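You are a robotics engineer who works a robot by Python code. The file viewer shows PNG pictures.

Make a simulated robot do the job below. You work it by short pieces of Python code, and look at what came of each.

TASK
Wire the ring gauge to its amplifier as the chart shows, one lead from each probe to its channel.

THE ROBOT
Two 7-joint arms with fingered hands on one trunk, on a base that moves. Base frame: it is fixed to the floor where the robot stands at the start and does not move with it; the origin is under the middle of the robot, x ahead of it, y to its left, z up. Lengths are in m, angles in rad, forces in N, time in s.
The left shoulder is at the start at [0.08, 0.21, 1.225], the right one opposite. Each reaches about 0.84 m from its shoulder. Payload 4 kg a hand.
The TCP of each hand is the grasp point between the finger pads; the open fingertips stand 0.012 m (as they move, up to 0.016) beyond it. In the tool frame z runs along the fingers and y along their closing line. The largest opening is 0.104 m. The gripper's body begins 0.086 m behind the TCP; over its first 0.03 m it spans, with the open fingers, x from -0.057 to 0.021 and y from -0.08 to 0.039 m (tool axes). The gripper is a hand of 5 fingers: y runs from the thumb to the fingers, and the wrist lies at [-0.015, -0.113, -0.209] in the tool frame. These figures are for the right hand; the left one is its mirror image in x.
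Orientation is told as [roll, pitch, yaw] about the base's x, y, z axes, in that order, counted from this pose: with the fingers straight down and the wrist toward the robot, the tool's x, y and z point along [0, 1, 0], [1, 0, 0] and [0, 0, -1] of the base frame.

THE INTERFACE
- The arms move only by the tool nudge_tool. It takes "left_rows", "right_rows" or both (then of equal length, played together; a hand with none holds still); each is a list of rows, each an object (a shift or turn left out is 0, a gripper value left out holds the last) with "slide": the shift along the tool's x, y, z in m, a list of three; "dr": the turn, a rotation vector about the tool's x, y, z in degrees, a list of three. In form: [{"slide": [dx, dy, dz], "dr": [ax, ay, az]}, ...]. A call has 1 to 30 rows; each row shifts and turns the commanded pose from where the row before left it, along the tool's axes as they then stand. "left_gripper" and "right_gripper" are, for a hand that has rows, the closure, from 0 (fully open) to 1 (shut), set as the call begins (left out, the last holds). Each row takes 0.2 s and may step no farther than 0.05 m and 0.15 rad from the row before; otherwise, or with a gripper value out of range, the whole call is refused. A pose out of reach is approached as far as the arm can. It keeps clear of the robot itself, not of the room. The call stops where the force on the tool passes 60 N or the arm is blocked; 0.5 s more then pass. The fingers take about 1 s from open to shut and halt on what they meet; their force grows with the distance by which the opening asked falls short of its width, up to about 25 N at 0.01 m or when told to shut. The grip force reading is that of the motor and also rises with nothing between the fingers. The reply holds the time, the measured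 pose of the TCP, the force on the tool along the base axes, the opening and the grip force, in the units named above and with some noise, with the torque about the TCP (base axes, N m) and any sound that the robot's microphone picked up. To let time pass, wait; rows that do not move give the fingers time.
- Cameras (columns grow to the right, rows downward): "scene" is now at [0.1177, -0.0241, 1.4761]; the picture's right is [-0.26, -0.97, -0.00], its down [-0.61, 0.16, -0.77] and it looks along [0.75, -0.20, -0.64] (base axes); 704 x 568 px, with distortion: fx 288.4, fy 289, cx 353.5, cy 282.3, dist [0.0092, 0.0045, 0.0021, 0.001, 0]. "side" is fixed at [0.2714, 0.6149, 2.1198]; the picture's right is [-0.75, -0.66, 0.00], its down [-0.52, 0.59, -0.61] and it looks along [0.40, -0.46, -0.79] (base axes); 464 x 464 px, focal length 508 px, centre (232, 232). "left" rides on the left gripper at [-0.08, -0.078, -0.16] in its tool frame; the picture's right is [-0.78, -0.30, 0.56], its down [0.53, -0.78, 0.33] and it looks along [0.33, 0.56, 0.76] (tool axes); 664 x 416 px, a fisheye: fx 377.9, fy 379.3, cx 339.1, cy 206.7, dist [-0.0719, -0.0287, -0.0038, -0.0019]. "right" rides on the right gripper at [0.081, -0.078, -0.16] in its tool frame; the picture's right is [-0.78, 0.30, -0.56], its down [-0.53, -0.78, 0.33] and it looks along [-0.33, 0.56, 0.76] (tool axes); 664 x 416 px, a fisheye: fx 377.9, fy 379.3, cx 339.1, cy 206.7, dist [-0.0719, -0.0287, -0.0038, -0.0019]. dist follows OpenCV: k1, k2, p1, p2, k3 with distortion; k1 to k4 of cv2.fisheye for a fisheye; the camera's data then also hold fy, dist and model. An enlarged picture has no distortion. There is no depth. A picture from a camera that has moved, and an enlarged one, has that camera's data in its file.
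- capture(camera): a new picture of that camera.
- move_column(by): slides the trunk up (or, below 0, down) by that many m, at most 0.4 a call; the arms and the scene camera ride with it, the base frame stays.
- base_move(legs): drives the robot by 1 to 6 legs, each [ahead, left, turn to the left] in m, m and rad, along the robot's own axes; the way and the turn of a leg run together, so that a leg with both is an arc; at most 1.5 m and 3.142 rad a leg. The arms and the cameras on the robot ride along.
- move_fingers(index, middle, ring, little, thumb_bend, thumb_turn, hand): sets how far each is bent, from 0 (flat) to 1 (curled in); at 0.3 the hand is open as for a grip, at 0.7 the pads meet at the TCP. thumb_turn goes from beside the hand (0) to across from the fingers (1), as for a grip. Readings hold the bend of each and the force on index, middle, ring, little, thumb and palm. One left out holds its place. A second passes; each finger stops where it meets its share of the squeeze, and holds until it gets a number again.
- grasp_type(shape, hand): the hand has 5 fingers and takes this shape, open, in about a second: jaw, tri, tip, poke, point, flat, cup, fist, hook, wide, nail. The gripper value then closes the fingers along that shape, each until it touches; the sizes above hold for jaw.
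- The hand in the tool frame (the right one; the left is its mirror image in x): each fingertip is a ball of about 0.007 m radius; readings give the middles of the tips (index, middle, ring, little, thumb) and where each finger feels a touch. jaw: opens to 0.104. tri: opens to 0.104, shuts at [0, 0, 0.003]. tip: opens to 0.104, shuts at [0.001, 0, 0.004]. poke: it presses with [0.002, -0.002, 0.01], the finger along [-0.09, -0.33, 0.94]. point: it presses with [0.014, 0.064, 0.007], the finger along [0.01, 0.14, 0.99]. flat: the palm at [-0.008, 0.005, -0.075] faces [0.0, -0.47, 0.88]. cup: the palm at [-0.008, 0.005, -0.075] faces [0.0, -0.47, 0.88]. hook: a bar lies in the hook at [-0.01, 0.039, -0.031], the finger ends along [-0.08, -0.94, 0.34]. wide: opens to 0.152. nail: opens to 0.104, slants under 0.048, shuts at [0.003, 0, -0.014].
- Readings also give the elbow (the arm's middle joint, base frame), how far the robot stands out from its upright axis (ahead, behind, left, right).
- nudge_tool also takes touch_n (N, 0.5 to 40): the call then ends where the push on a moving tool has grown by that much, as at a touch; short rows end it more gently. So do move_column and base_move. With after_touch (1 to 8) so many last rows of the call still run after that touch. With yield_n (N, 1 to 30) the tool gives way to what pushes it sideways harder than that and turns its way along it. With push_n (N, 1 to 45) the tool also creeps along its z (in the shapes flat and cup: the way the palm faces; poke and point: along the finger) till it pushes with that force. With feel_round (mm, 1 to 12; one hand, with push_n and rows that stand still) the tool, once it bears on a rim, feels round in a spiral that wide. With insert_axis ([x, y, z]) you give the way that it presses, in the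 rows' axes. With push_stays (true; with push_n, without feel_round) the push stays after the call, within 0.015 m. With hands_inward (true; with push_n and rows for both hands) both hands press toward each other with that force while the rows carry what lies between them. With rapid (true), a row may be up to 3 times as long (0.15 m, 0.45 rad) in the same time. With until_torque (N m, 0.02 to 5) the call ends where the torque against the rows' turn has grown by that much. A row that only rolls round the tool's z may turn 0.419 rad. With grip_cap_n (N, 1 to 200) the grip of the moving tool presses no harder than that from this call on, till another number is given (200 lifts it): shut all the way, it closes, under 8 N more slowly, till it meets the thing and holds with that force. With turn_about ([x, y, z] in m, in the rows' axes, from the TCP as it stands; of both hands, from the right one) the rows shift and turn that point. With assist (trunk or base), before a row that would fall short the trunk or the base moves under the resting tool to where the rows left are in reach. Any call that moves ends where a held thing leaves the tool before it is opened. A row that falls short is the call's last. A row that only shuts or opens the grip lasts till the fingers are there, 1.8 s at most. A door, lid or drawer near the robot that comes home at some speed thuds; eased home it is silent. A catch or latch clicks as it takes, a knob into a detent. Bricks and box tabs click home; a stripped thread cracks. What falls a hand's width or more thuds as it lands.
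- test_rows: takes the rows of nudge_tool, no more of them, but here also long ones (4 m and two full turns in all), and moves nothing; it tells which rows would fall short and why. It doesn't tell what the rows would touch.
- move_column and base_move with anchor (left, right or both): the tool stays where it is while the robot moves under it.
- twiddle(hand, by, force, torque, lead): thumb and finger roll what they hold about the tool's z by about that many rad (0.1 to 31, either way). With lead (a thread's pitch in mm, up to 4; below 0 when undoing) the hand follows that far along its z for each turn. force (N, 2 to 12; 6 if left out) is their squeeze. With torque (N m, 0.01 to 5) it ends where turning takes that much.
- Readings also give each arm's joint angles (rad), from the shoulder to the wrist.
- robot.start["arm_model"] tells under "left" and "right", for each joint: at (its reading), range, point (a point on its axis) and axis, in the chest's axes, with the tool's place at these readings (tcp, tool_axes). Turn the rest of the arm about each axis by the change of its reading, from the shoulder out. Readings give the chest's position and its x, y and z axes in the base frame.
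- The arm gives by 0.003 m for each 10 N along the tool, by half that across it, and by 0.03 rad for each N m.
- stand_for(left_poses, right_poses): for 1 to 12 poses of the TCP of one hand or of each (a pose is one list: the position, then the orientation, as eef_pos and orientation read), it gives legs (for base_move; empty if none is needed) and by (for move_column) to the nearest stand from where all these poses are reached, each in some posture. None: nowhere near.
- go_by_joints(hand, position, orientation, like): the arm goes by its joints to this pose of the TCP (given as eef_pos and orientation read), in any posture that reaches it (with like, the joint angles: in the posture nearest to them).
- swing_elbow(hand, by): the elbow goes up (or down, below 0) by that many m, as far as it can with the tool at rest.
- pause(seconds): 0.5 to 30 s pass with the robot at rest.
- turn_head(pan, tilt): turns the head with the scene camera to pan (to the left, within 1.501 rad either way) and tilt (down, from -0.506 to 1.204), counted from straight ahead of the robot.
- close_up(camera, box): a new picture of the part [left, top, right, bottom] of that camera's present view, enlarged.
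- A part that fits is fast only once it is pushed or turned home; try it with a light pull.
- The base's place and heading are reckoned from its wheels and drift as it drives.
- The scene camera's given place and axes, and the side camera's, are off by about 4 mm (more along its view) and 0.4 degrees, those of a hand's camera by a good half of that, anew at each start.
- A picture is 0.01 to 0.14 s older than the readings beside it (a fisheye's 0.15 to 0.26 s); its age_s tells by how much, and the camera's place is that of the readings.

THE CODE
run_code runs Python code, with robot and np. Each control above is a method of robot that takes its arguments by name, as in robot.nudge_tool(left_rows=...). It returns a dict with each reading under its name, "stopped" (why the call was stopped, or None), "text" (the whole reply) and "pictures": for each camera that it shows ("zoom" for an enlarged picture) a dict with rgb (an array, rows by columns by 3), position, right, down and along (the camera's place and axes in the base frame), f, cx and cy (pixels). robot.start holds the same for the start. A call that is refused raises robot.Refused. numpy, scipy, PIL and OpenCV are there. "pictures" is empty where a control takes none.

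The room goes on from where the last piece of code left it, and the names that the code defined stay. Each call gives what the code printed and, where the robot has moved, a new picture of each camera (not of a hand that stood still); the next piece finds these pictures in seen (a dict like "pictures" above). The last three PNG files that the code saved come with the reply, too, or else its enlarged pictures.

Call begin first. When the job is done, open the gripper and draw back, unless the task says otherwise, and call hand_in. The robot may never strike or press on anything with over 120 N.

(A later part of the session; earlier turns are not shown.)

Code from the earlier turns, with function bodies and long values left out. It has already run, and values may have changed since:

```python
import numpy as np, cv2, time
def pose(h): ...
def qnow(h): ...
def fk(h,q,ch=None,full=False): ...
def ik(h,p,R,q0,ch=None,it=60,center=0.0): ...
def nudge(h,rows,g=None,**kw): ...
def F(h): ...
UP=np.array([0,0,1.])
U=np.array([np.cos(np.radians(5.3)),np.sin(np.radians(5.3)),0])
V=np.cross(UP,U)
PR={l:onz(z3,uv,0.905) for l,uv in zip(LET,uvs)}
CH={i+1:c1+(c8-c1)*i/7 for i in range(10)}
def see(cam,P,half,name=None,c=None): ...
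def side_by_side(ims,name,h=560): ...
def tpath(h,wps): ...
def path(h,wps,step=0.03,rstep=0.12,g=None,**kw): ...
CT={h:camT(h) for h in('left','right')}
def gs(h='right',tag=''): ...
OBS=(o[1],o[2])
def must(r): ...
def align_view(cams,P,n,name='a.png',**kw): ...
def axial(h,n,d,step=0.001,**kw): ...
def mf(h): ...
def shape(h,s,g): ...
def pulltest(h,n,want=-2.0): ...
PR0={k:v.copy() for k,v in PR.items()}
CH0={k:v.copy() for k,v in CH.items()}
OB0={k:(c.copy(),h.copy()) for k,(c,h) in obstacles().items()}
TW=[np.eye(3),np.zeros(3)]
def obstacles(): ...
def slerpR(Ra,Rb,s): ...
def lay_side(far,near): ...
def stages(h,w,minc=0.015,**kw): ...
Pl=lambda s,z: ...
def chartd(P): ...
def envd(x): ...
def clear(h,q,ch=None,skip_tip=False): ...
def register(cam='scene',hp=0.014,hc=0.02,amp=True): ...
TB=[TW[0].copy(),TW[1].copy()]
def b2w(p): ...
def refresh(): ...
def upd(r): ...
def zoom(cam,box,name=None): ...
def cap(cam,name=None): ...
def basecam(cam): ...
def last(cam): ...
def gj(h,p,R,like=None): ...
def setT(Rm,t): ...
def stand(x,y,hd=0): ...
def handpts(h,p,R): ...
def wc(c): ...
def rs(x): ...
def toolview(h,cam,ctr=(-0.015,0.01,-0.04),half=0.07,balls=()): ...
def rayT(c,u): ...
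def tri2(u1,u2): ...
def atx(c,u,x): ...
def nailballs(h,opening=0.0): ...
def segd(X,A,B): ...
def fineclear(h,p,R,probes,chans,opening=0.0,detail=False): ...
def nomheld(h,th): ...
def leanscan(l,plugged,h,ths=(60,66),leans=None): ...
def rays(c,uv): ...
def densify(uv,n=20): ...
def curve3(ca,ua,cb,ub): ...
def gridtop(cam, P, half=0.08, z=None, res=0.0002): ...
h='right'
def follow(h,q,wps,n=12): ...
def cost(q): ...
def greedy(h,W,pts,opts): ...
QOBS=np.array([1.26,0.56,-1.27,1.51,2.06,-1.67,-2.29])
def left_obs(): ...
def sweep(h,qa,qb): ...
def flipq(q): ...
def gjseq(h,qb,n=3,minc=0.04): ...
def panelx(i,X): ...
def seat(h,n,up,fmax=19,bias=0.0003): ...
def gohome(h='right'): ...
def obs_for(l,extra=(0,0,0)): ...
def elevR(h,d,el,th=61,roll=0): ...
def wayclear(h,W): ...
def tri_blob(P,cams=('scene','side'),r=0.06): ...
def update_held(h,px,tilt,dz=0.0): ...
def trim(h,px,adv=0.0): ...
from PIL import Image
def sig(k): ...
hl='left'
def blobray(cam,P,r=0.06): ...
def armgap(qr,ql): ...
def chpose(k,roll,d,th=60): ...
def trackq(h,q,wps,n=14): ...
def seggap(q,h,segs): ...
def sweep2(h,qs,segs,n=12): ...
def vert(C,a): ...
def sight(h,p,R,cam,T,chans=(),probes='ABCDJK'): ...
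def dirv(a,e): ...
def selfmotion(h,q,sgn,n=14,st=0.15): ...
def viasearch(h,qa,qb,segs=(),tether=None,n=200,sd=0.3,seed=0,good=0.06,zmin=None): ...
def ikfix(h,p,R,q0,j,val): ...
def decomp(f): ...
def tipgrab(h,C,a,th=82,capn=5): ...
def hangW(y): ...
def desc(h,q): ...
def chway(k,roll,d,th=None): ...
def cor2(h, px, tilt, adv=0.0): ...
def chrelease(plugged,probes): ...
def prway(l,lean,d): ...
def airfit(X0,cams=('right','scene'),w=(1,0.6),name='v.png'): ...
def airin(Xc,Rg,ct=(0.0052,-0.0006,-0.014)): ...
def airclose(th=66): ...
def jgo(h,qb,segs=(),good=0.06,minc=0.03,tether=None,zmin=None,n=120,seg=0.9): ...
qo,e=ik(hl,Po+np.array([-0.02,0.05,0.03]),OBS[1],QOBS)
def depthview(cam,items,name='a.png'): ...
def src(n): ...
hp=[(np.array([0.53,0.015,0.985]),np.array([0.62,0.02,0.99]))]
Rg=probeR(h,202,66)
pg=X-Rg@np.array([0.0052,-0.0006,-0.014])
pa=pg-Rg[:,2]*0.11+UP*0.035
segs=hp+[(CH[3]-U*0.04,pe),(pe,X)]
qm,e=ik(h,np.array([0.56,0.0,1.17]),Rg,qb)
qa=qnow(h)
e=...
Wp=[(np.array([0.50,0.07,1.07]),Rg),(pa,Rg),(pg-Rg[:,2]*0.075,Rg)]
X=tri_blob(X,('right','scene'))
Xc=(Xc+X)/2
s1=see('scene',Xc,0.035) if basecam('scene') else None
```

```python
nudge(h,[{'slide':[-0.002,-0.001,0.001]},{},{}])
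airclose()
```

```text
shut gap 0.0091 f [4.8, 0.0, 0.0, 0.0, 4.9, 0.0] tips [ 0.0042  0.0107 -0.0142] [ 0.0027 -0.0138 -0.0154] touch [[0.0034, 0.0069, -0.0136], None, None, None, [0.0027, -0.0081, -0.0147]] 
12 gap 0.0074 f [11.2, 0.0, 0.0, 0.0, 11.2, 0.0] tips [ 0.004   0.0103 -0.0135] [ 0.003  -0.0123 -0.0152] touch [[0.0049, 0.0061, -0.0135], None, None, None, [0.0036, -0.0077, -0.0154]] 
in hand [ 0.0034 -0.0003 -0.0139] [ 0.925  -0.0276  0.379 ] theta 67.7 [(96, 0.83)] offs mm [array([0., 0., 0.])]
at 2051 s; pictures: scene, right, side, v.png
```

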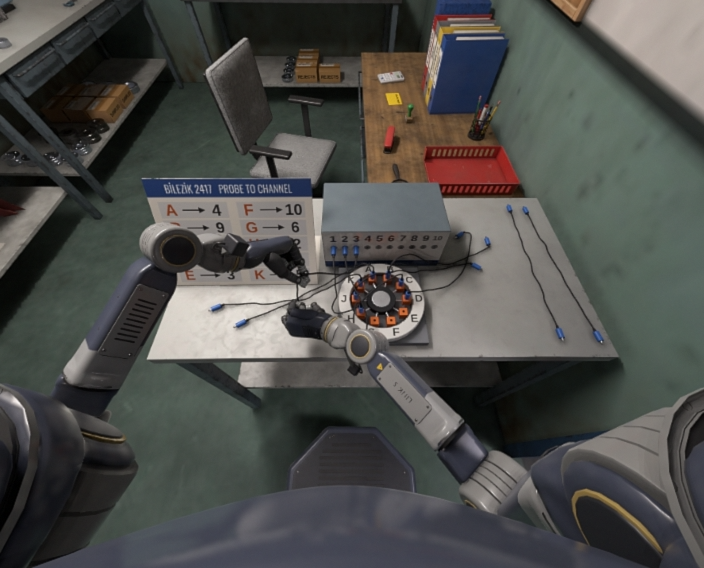

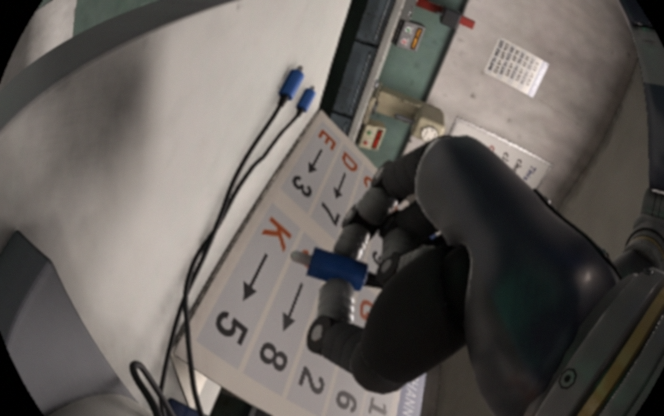

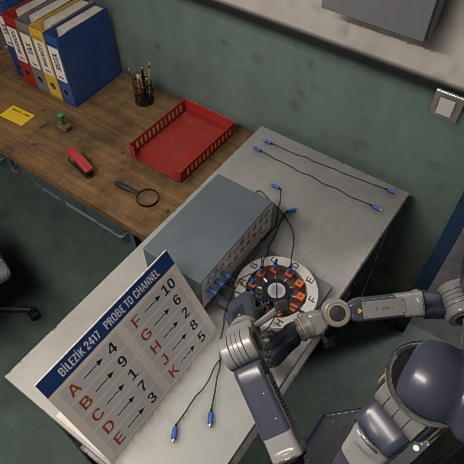

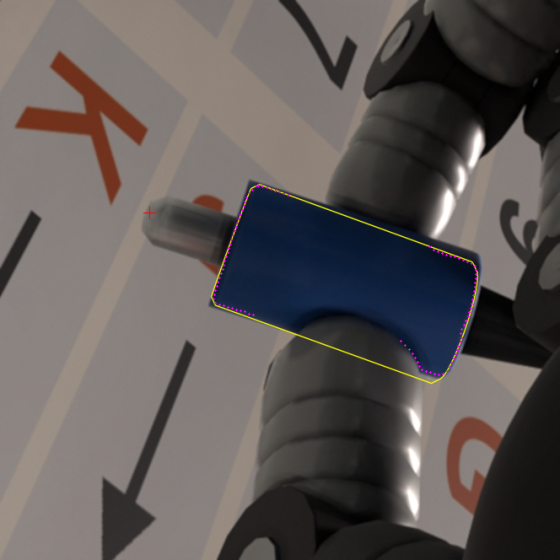

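```python
nudge(h,[{}]*2,g=1.0,grip_cap_n=14)
nudge(hl,[{}]*4,g=0.45); gs(hl)
p,R=pose(hl); print(R)
must(path(hl,[(p-R[:,2]*0.04+UP*0.01,R),(p-R[:,2]*0.08+UP*0.04,R)],step=0.01,touch_n=2.5))
gs(h)
basecam('scene'); Image.fromarray(see('scene',np.array([0.65,0.08,0.98]),0.22)['rgb']).save('a.png')
```

```text
gap 0.0581 f [0.0, 0.0, 0.0, 0.0, 0.0, 0.0] tips [0.0002 0.0367 0.0037] [ 0.0001 -0.037   0.0027] touch None 
[[ 0.274   0.9419 -0.1945]
 [ 0.7731 -0.336  -0.538 ]
 [-0.572  -0.003  -0.8202]]
left at [0.5996 0.1768 1.1986] err mm 1.4 F [ 0.34  0.73 -0.6 ] gap 0.0581 q [ 1.09  1.02 -1.08  1.87  1.53 -1.38  0.38] stop: None
 gap 0.0061 f [14.2, 0.1, 0.0, 0.0, 14.1, 0.0] tips [ 0.0028  0.0102 -0.013 ] [ 0.0016 -0.0132 -0.0148] touch [[0.0028, 0.0061, -0.012], None, None, None, [0.0021, -0.0074, -0.0147]]
at 2059 s; pictures: scene, left, side, a.png
```

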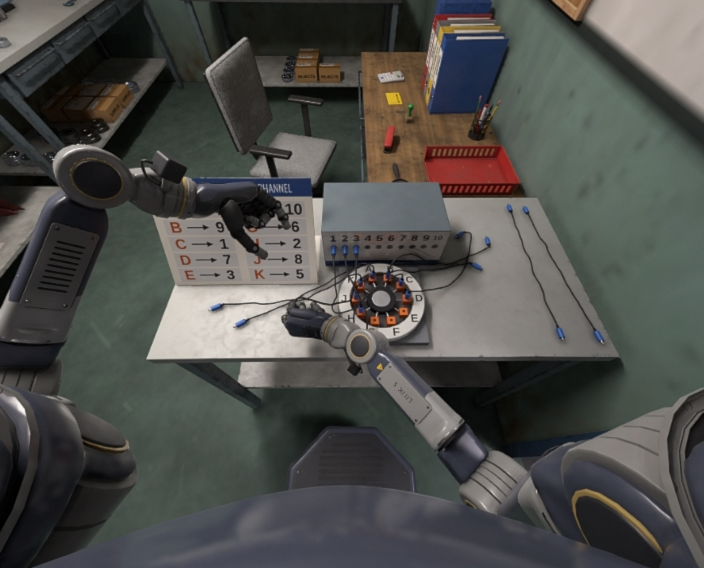

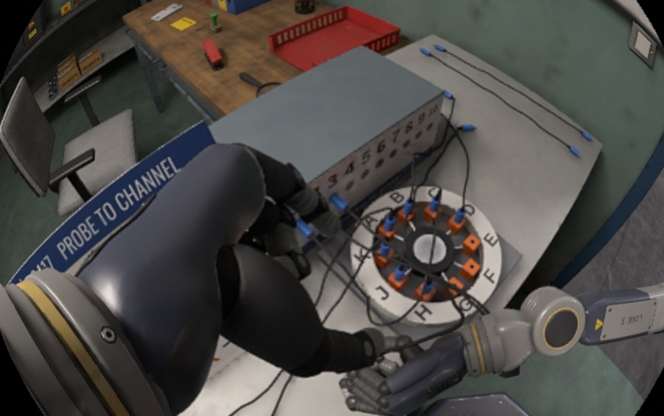

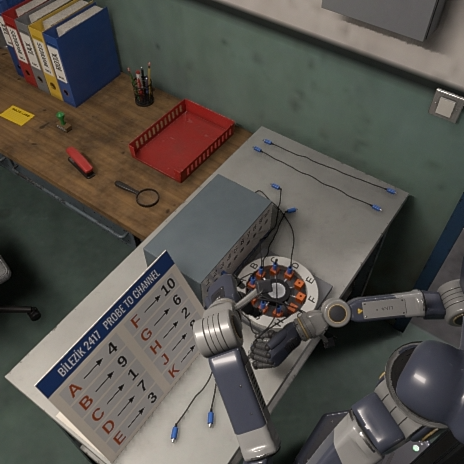

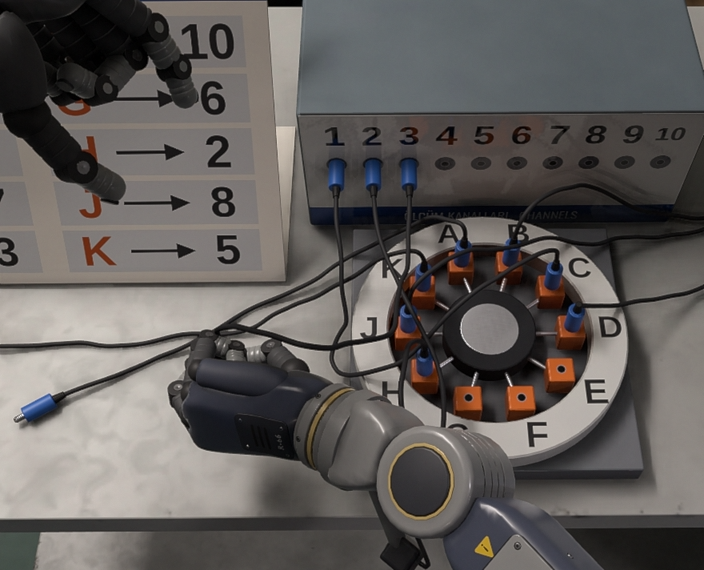

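```python
p,R=pose(hl); must(path(hl,[(p+UP*0.08+V*0.05,R)],step=0.03))
pE,RE=prway('E',205,0.05); p,R=pose(h)
Wp=[(p+np.array([-0.015,0,0.06]),R),(np.array([0.60,0.15,1.075]),R),(np.array([0.66,0.05,1.085]),RE),(np.array([0.665,-0.06,1.07]),RE),(pE+UP*0.03+U*0.01,RE)]
print(pE,tpath(h,Wp))
must(path(h,Wp,step=0.015,touch_n=3)); gs(h)
basecam('scene'); basecam('side'); Pq=np.array([0.66,0.0,0.97])
side_by_side([see('scene',Pq,0.2)['rgb'],see('side',Pq,0.2)['rgb']],'a.png',h=640)
```

```text
left at [0.5956 0.2254 1.2801] err mm 2.2 F [0.17 1.42 0.5 ] gap 0.0581 q [ 1.1   1.22 -0.89  1.76  1.74 -1.54  0.38] stop: None
[ 0.6458 -0.0903  0.9659] every row is in reach
right at [ 0.6534 -0.0911  0.997 ] err mm 3.2 F [0.49 0.14 0.9 ] gap 0.0061 q [ 0.19 -0.02  0.17  1.62 -1.87  1.41  0.34] stop: None
 gap 0.0061 f [14.0, 0.1, 0.1, 0.0, 14.0, 0.0] tips [ 0.0028  0.0102 -0.013 ] [ 0.0016 -0.0132 -0.0148] touch [[0.0029, 0.0054, -0.013], None, None, None, [0.0017, -0.008, -0.0144]]
at 2080 s; pictures: scene, right, left, side, a.png
```

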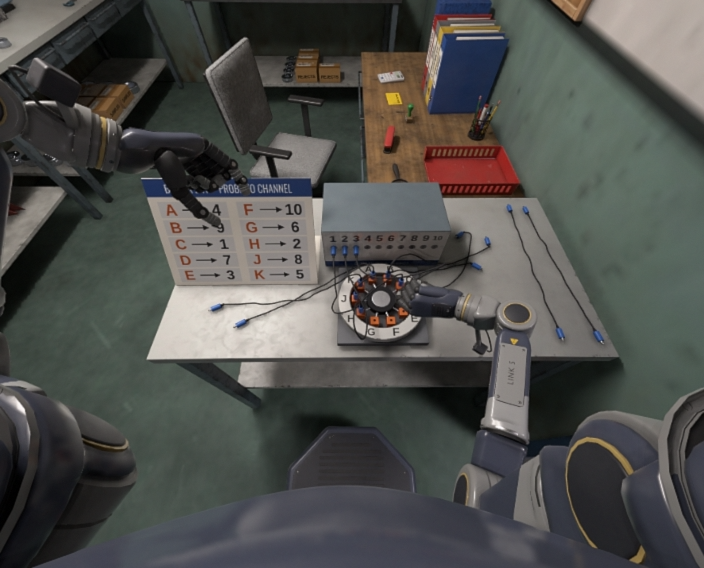

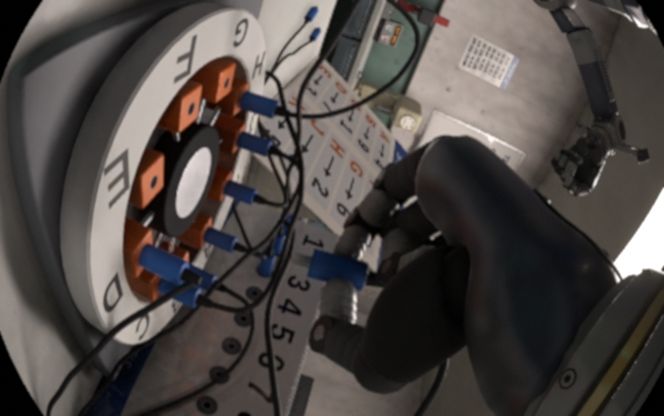

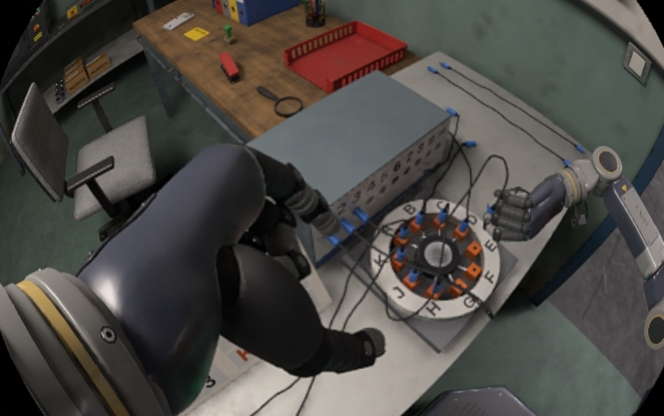

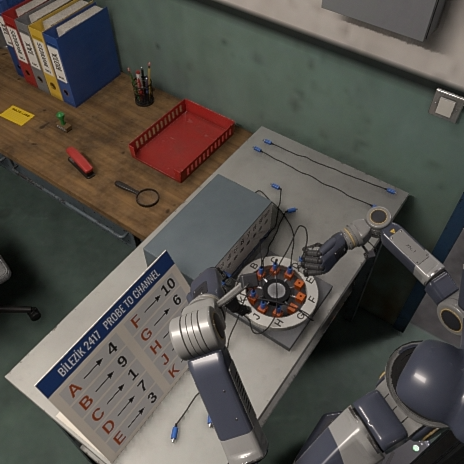

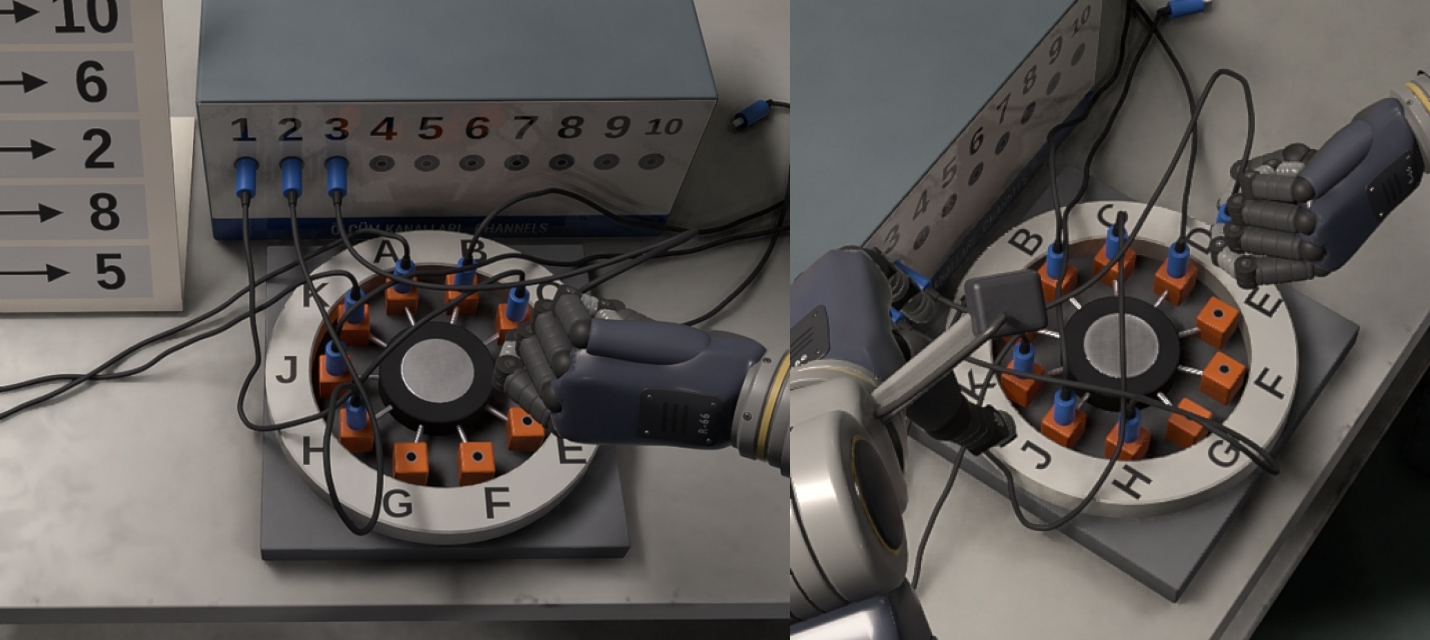

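```python
shape(hl,'nail',0.95)
po=obs_for('E',(-0.02,0.0,0.01)); qo,e=ik(hl,po,OBS[1],QOBS); print(po,qo,e,clear(hl,qo),armgap(qnow(h),qo))
print(sweep2(hl,[qnow(hl),qo],hp))
jgo(hl,qo,hp)
must(path(h,[prway('E',205,0.03),prway('E',205,0.012)],step=0.008,touch_n=3))
basecam('right'); basecam('left')
align_view(['right','left'],PR['E'],UP)
```

```text
Traceback (most recent call last):
  File "code336", line 2, in <module>
    po=obs_for('E',(-0.02,0.0,0.01)); qo,e=ik(hl,po,OBS[1],QOBS); print(po,qo,e,clear(hl,qo),armgap(qnow(h),qo))
                                                                                ~~~~~^^^^^^^
TypeError: 'list' object is not callable
at 2083 s; pictures: scene, left, side
```

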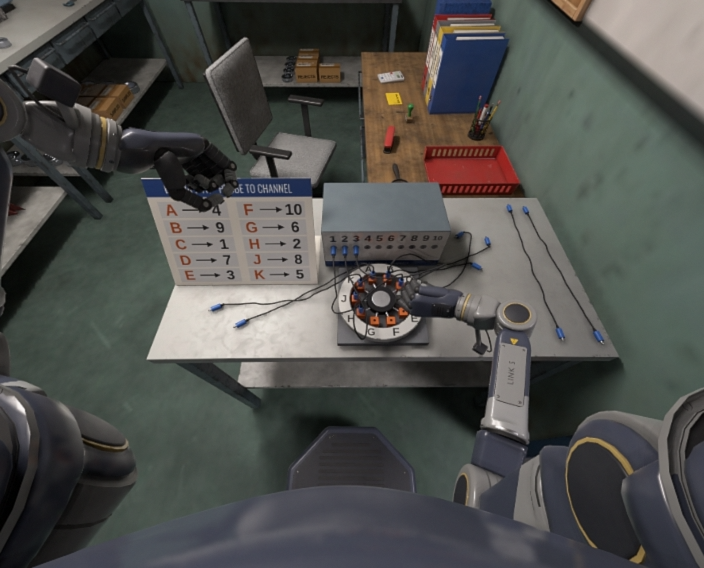

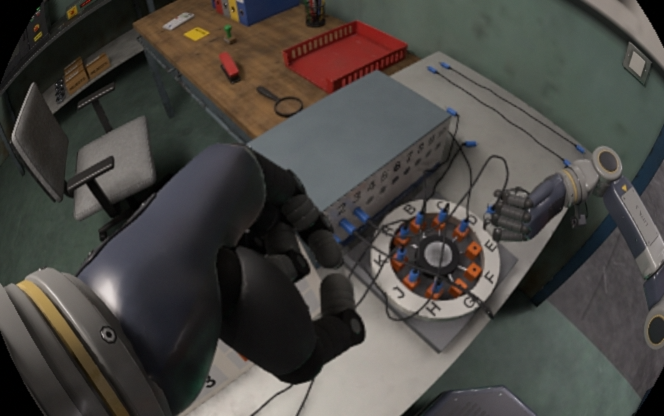

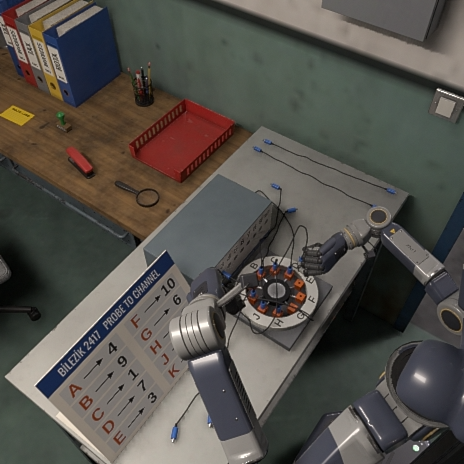

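```python
print(type(clear),type(armgap),type(qnow))
import traceback
try: print(clear(hl,qo))
except Exception: traceback.print_exc()
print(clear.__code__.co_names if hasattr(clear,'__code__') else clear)
```

```text
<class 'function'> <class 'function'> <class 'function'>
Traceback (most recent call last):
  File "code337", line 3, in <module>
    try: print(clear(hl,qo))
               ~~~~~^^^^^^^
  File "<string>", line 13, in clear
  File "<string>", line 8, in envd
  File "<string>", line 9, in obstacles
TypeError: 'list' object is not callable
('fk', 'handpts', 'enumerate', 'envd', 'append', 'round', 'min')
at 2083 s; pictures: none, as the robot has not moved
```

```python
src('obstacles'); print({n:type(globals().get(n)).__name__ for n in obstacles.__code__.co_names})
```

```text
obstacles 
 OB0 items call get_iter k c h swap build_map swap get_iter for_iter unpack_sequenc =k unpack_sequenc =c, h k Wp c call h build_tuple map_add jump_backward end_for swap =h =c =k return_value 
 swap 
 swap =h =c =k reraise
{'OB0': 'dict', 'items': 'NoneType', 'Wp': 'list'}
at 2083 s; pictures: none, as the robot has not moved
```

```python
import types
print(F)
def uses(name):
    out=[]
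    def rec(co): return name in co.co_names or any(rec(c) for c in co.co_consts if isinstance(c,types.CodeType))
    for k,v in list(globals().items()):
        if isinstance(v,types.FunctionType) and v.__globals__ is globals() and rec(v.__code__): out.append(k)
    return out
print(uses('Wp'))
for n in ('RE','pE','hp','Pq','segs','s1','ia','ib','pe','qm','pa','src','names','c1','c2','W','ps','Rs','po','qo','X','Xc'): print(n,uses(n))
for n in uses('Wp'):
    if n!='obstacles': src(n)
```

```text
<function F at 0x7f3bac9d7100>
['obstacles']
RE []
pE []
hp []
Pq []
segs []
s1 []
ia []
ib []
pe []
qm []
pa []
src []
names []
c1 []
c2 []
W []
ps []
Rs []
po []
qo []
X []
Xc []
at 2083 s; pictures: none, as the robot has not moved
```

```python
src('register'); src('envd'); print(OB0); print(TB, CT)
```

```text
register 
 basecam cam call =c0 build_list =A build_list =B np mean list PR values call call 0 call =rc 
 rc 0.09 build_tuple build_list amp pop_jump_if_fa CH 3 binary_subscr 0.08 build_tuple CH 8 binary_subscr 0.08 build_tuple build_list jump_forward build_list + get_iter for_iter unpack_sequenc =P, half 
 dict cam look cam, P half, c0 ('c',) call_kw ('cam', 'z') call_kw =v detect v, hp hc call fix v 'z' binary_subscr cam call =c 
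 v 'obs' binary_subscr get_iter for_iter unpack_sequenc =k, uv 
 k PR0 contains_op pop_jump_if_fa PR0 k binary_subscr jump_forward CH0 k binary_subscr =Q, A append Q call B append onz c, uv Q 2 binary_subscr call call jump_backward 
 end_for jump_backward 
 end_for 
 np array A call =A np array B call =B rigid A, B call unpack_sequenc =Rm =t np linalg norm A, Rm T @ t + B - None None build_slice None 2 build_slice build_tuple binary_subscr 1 ('axis',) call_kw =e e max 0.0015 2 np median e call * call < =ok 
 ok sum call 5 bool(<) pop_jump_if_fa Stop 'few holes' call raise_varargs 
 setT rigid A ok binary_subscr B ok binary_subscr call call_function_ return_const:None
envd 
 min obstacles call items call get_iter k b swap build_list swap get_iter for_iter unpack_sequenc =k, b float boxd x build_list b list_extend call_intrinsic:INTRINSIC_LIST_TO_TUPLE call_function_ call k build_tuple list_append jump_backward end_for swap =b =k chartd x call 'chart' build_tuple build_list + call return_value 
 swap 
 swap =b =k reraise
{'table': (array([0.815 , 0.    , 0.8305]), array([0.3  , 0.605, 0.02 ])), 'amp': (array([ 0.907, -0.023,  0.928]), array([0.1  , 0.177, 0.078])), 'ring': (array([ 0.669, -0.036,  0.872]), array([0.105, 0.105, 0.025])), 'wall': (array([ 1.2 , -0.78,  1.  ]), array([0.85, 0.15, 1.  ])), 'cab': (array([ 0.83, -0.62,  1.65]), array([0.19, 0.07, 0.27])), 'chartback': (array([0.84 , 0.375, 0.91 ]), array([0.035, 0.2  , 0.06 ]))}
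[array([[ 0.9959,  0.0902,  0.    ],
       [-0.0902,  0.9959,  0.    ],
       [ 0.    ,  0.    ,  1.    ]]), array([-0.055,  0.037,  0.   ])] {'left': {'position': array([-0.081 , -0.0771, -0.1593]), 'right': array([-0.7754, -0.2968,  0.5575]), 'down': array([ 0.5357, -0.7764,  0.3319]), 'along': array([0.3344, 0.5561, 0.7609]), 'f': 377.9, 'cx': 339.1, 'cy': 206.7, 'fy': 379.3, 'dist': array([-0.0719, -0.0287, -0.0038, -0.0019]), 'model': 'fisheye', 'age_s': 0.233}, 'right': {'position': array([ 0.0812, -0.0795, -0.1588]), 'right': array([-0.7758,  0.2968, -0.5568]), 'down': array([-0.5361, -0.7755,  0.3335]), 'along': array([-0.3329,  0.5572,  0.7608]), 'f': 377.9, 'cx': 339.1, 'cy': 206.7, 'fy': 379.3, 'dist': array([-0.0719, -0.0287, -0.0038, -0.0019]), 'model': 'fisheye', 'age_s': 0.182}}
at 2083 s; pictures: none, as the robot has not moved
```

```python
src('setT'); print(PR0['A'],PR['A'],TB[0]@PR0['A']+TB[1], CH0[1],CH[1],TB[0]@CH0[1]+TB[1])
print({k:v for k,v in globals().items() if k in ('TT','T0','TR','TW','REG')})
```

```text
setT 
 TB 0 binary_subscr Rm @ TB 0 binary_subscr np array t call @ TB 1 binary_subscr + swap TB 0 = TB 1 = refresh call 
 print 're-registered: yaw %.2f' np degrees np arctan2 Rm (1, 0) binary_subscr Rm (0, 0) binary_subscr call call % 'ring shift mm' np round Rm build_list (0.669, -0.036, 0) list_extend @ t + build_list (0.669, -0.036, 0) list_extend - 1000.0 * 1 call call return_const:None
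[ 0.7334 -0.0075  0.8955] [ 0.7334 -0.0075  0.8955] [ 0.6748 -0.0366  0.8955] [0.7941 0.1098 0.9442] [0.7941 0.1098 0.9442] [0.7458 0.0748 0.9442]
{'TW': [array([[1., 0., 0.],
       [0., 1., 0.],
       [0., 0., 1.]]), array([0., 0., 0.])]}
at 2083 s; pictures: none, as the robot has not moved
```

```python
def Wp(c): return TW[0]@np.array(c)+TW[1]
FN0={k:v for k,v in globals().items() if isinstance(v,types.FunctionType)}
def chk():
    bad=[k for k,v in FN0.items() if not callable(globals().get(k))]
    for k in bad: globals()[k]=FN0[k]
    if bad: print('restored',bad)
po=obs_for('E',(-0.02,0.0,0.01)); qo,e=ik(hl,po,OBS[1],QOBS); print(po,qo,e,clear(hl,qo),armgap(qnow(h),qo))
print(sweep2(hl,[qnow(hl),qo],hp))
jgo(hl,qo,hp)
must(path(h,[prway('E',205,0.03),prway('E',205,0.012)],step=0.008,touch_n=3))
basecam('right'); basecam('left')
align_view(['right','left'],PR['E'],UP)
```

```text
[0.6021 0.0842 1.0858] [ 0.9534  0.5972 -1.2191  1.3823  2.064  -1.4685 -2.3536] 8.856643890314974e-07 (0.164, 'chart', 9) 0.192
[((0.164, 'chart', 9), np.float64(0.192), 0.105)]
via [ 1.03  0.91 -1.05  1.57  1.9  -1.5  -0.99] 0.060 [((0.211, 'chart', 3), np.float64(0.304), 0.231), ((0.164, 'chart', 9), np.float64(0.192), 0.105)]
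left gj [0.5929 0.2141 1.2234] q [ 1.06  1.04 -0.94  1.67  1.82 -1.55 -0.3 ] elbow [0.321 0.457 1.197] stop None
left gj [0.5999 0.186  1.1668] q [ 1.01  0.88 -1.    1.58  1.87 -1.55 -0.97] elbow [0.324 0.425 1.156] stop None
left gj [0.6066 0.1414 1.1188] q [ 1.02  0.77 -1.18  1.48  2.01 -1.47 -1.68] elbow [0.309 0.406 1.137] stop None
left gj [0.6032 0.0836 1.0877] q [ 0.93  0.55 -1.13  1.4   2.   -1.52 -2.33] elbow [0.299 0.357 1.099] stop None
right at [ 0.6476 -0.09    0.927 ] err mm 2.0 F [-0.17 -0.32  0.7 ] gap 0.0061 q [ 0.19 -0.04  0.17  1.4  -1.82  1.36  0.11] stop: None
panel width 641 20 px/mm; e [array([ 0.768 , -0.6404,  0.    ]), array([-0.9618, -0.2737,  0.    ])]
at 2092 s; pictures: scene, right, left, side, a.png
```

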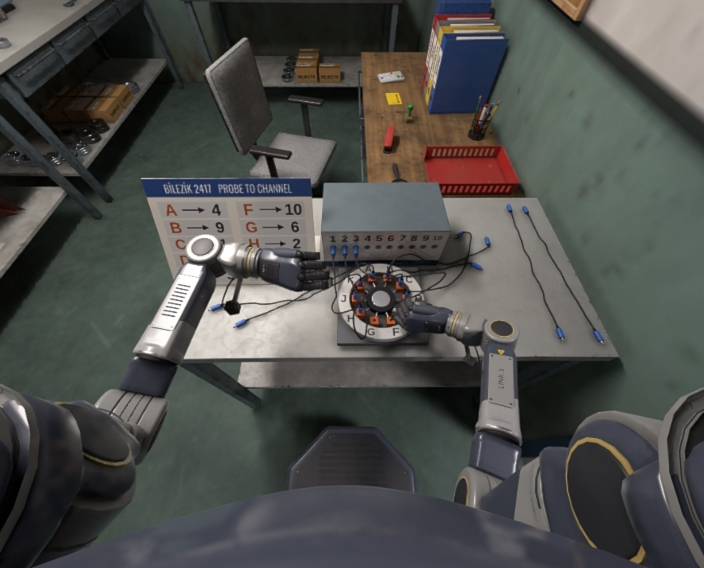

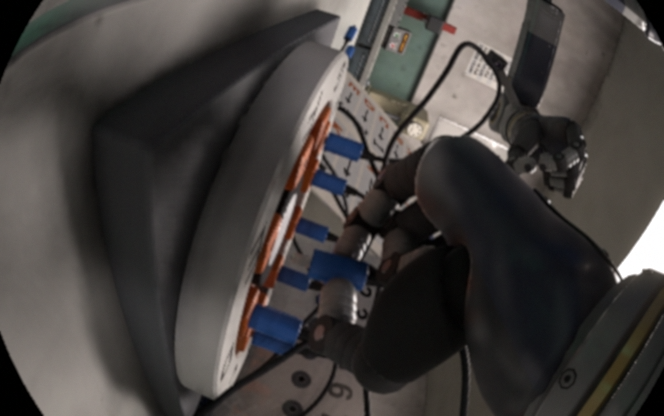

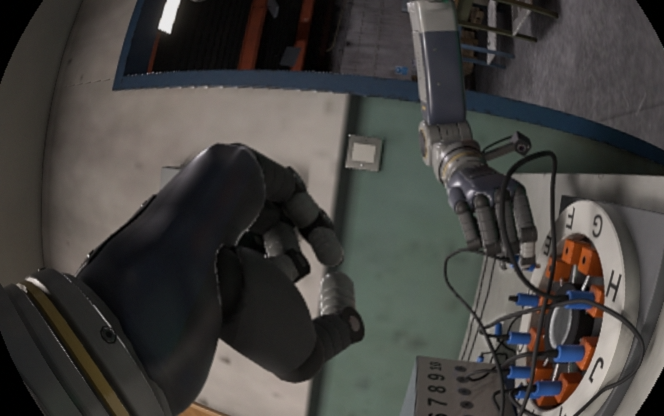

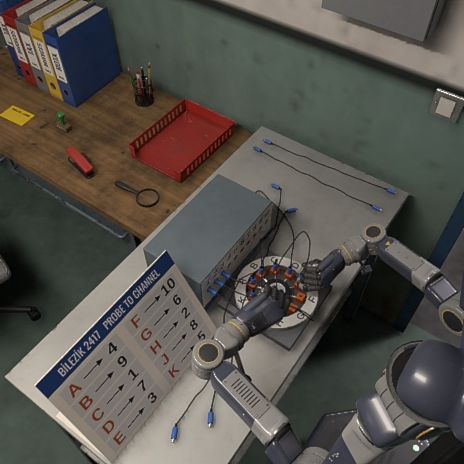

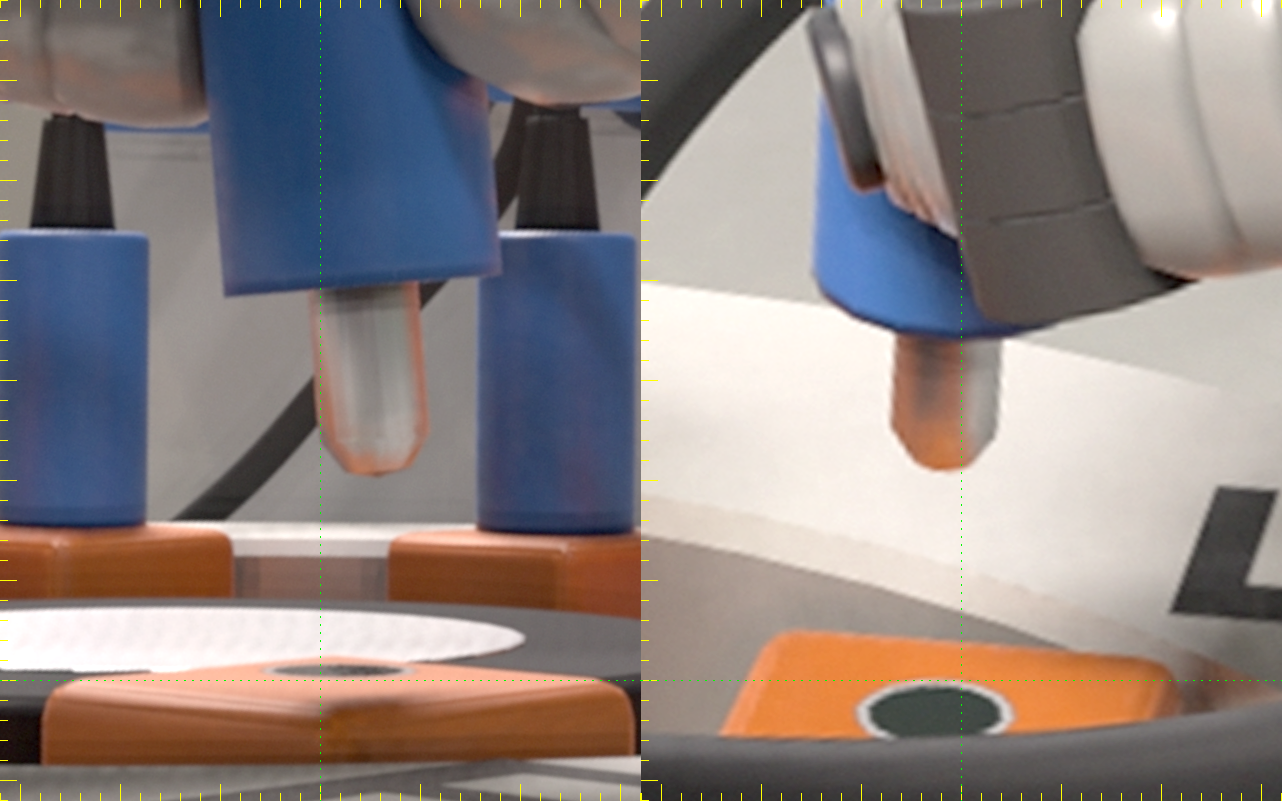

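```python
cor2(h,[34,8],[4.2,-2.3],0.005)
basecam('right'); basecam('left')
align_view(['right','left'],PR['E'],UP)
```

```text
shift mm [ 0.85  1.39 -5.45] turn [ 2.8  3.2 -0. ]
panel width 641 20 px/mm; e [array([ 0.7626, -0.6469,  0.    ]), array([-0.9617, -0.2739,  0.    ])]
at 2093 s; pictures: scene, right, side, a.png
```

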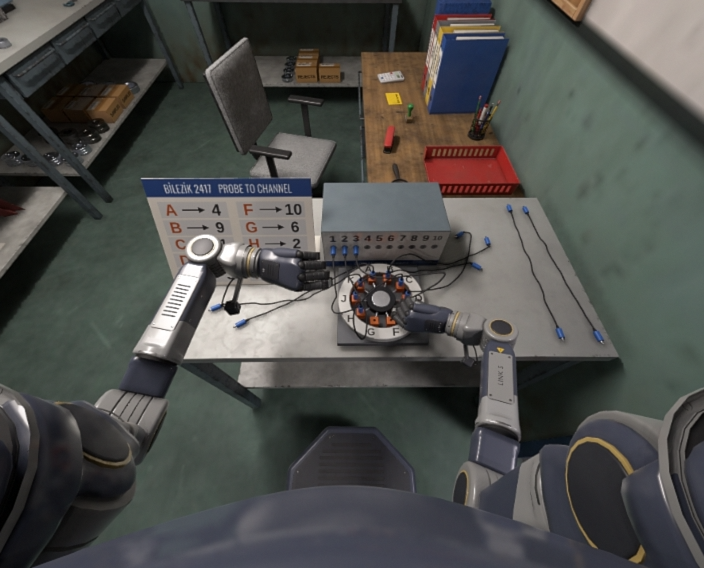

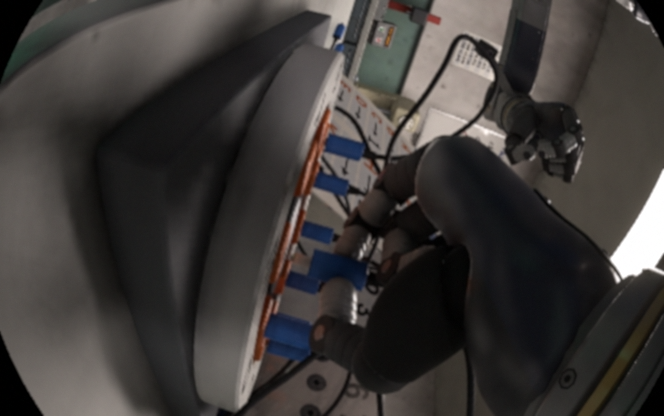

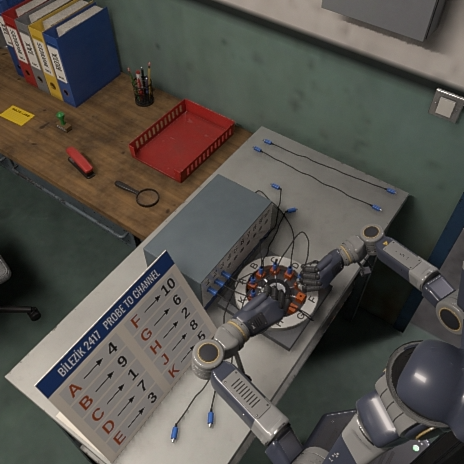

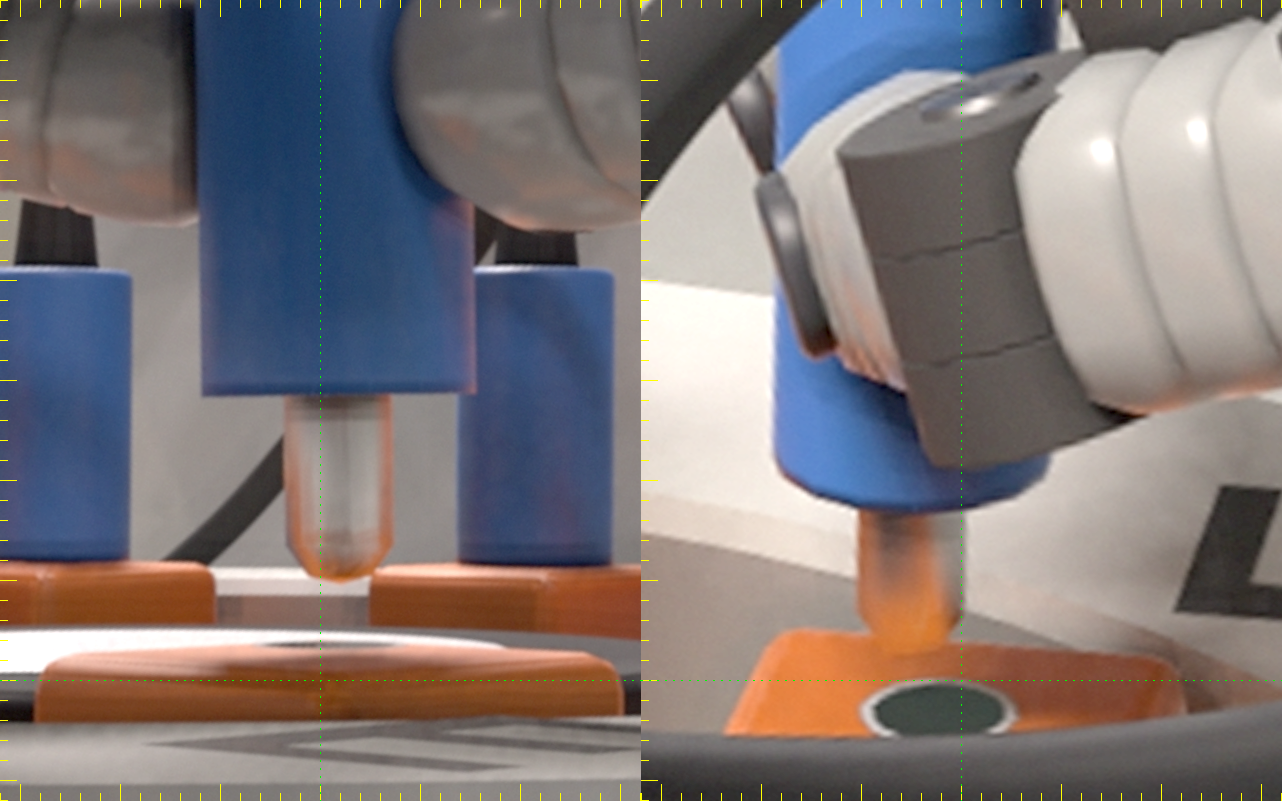

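```python
cor2(h,[9,-27],[0.5,-0.5],0.0)
upd(robot.pause(seconds=0.5))
basecam('right'); basecam('left')
align_view(['right','left'],PR['E'],UP)
```

```text
shift mm [-1.01 -0.76 -0.12] turn [ 0.1  0.6 -0. ]
panel width 641 20 px/mm; e [array([ 0.7606, -0.6492,  0.    ]), array([-0.9618, -0.2737,  0.    ])]
at 2095 s; pictures: scene, side, a.png
```

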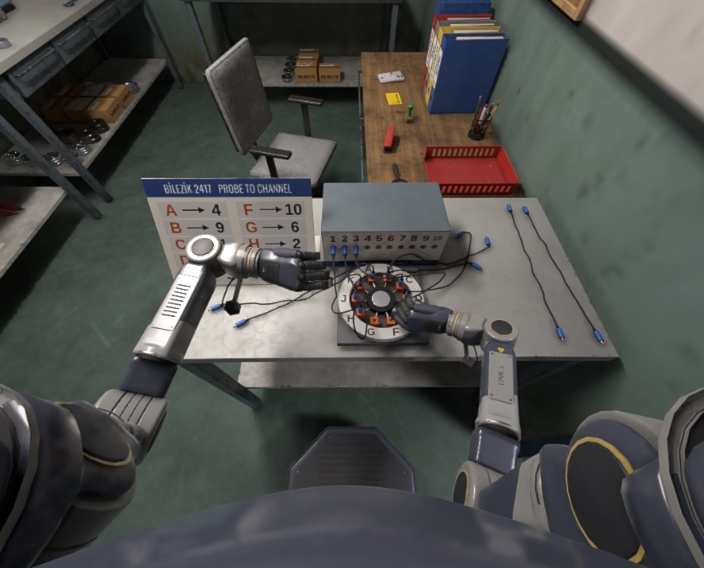

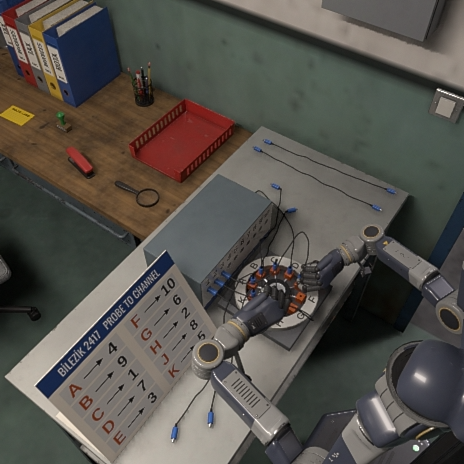

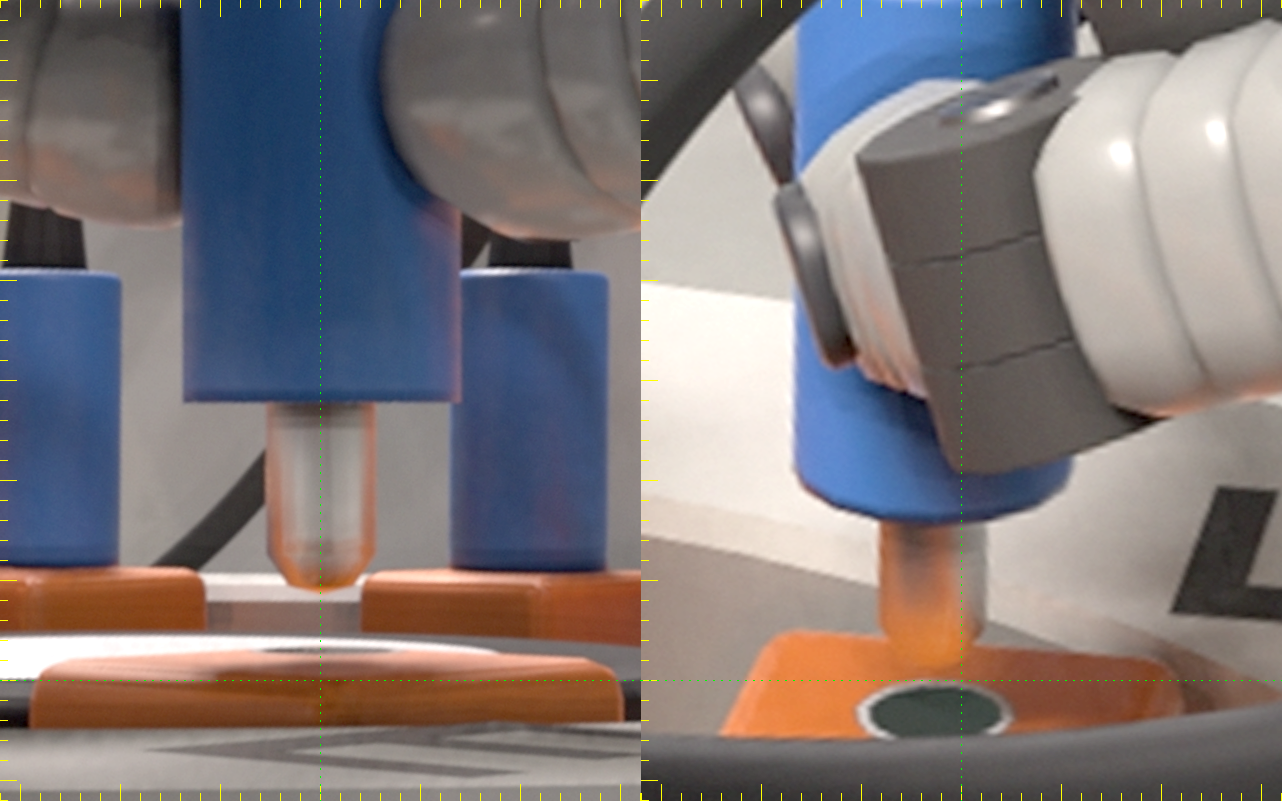

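```python
def home(h,n,want=13.5):
    for i in range(4):
        f=mf(h)@n
        if f>want: break
        r=axial(h,n,0.001); print(' home %.1f N'%(mf(h)@n),r.get('heard'))
sn=seat(h,UP,0.003)
if sn:
    home(h,UP)
    pulltest(h,UP)
basecam('right'); basecam('left')
align_view(['right','left'],PR['E'],UP)
```

```text
depth 1.2 push 2.0 side 0.2 (thumb 0.2) grip [14.2, 14.1] 
  depth 2.3 push 3.6 side 0.5 (thumb 0.4) grip [20.0, 19.6] 
  depth 5.1 push 5.5 side 1.4 (thumb 1.4) grip [20.3, 19.4] 
  depth 6.3 push 7.7 side 1.5 (thumb 1.5) grip [20.5, 19.1] 
  depth 6.4 push 9.4 side 2.1 (thumb 2.1) grip [21.1, 18.7] 
   HEARD snap
  depth 9.6 push 7.9 side 2.7 (thumb 2.6) grip [21.3, 18.7] 
  depth 11.4 push 8.6 side 3.2 (thumb 3.0) grip [21.6, 18.6] 
  depth 11.8 push 12.8 side 2.9 (thumb 2.9) grip [21.3, 19.2] 
snap True
 home 15.0 N None
pull -3.7 N after 1.4 mm
panel width 641 20 px/mm; e [array([ 0.7609, -0.6488,  0.    ]), array([-0.9614, -0.2751,  0.    ])]
at 2110 s; pictures: scene, right, side, a.png
```

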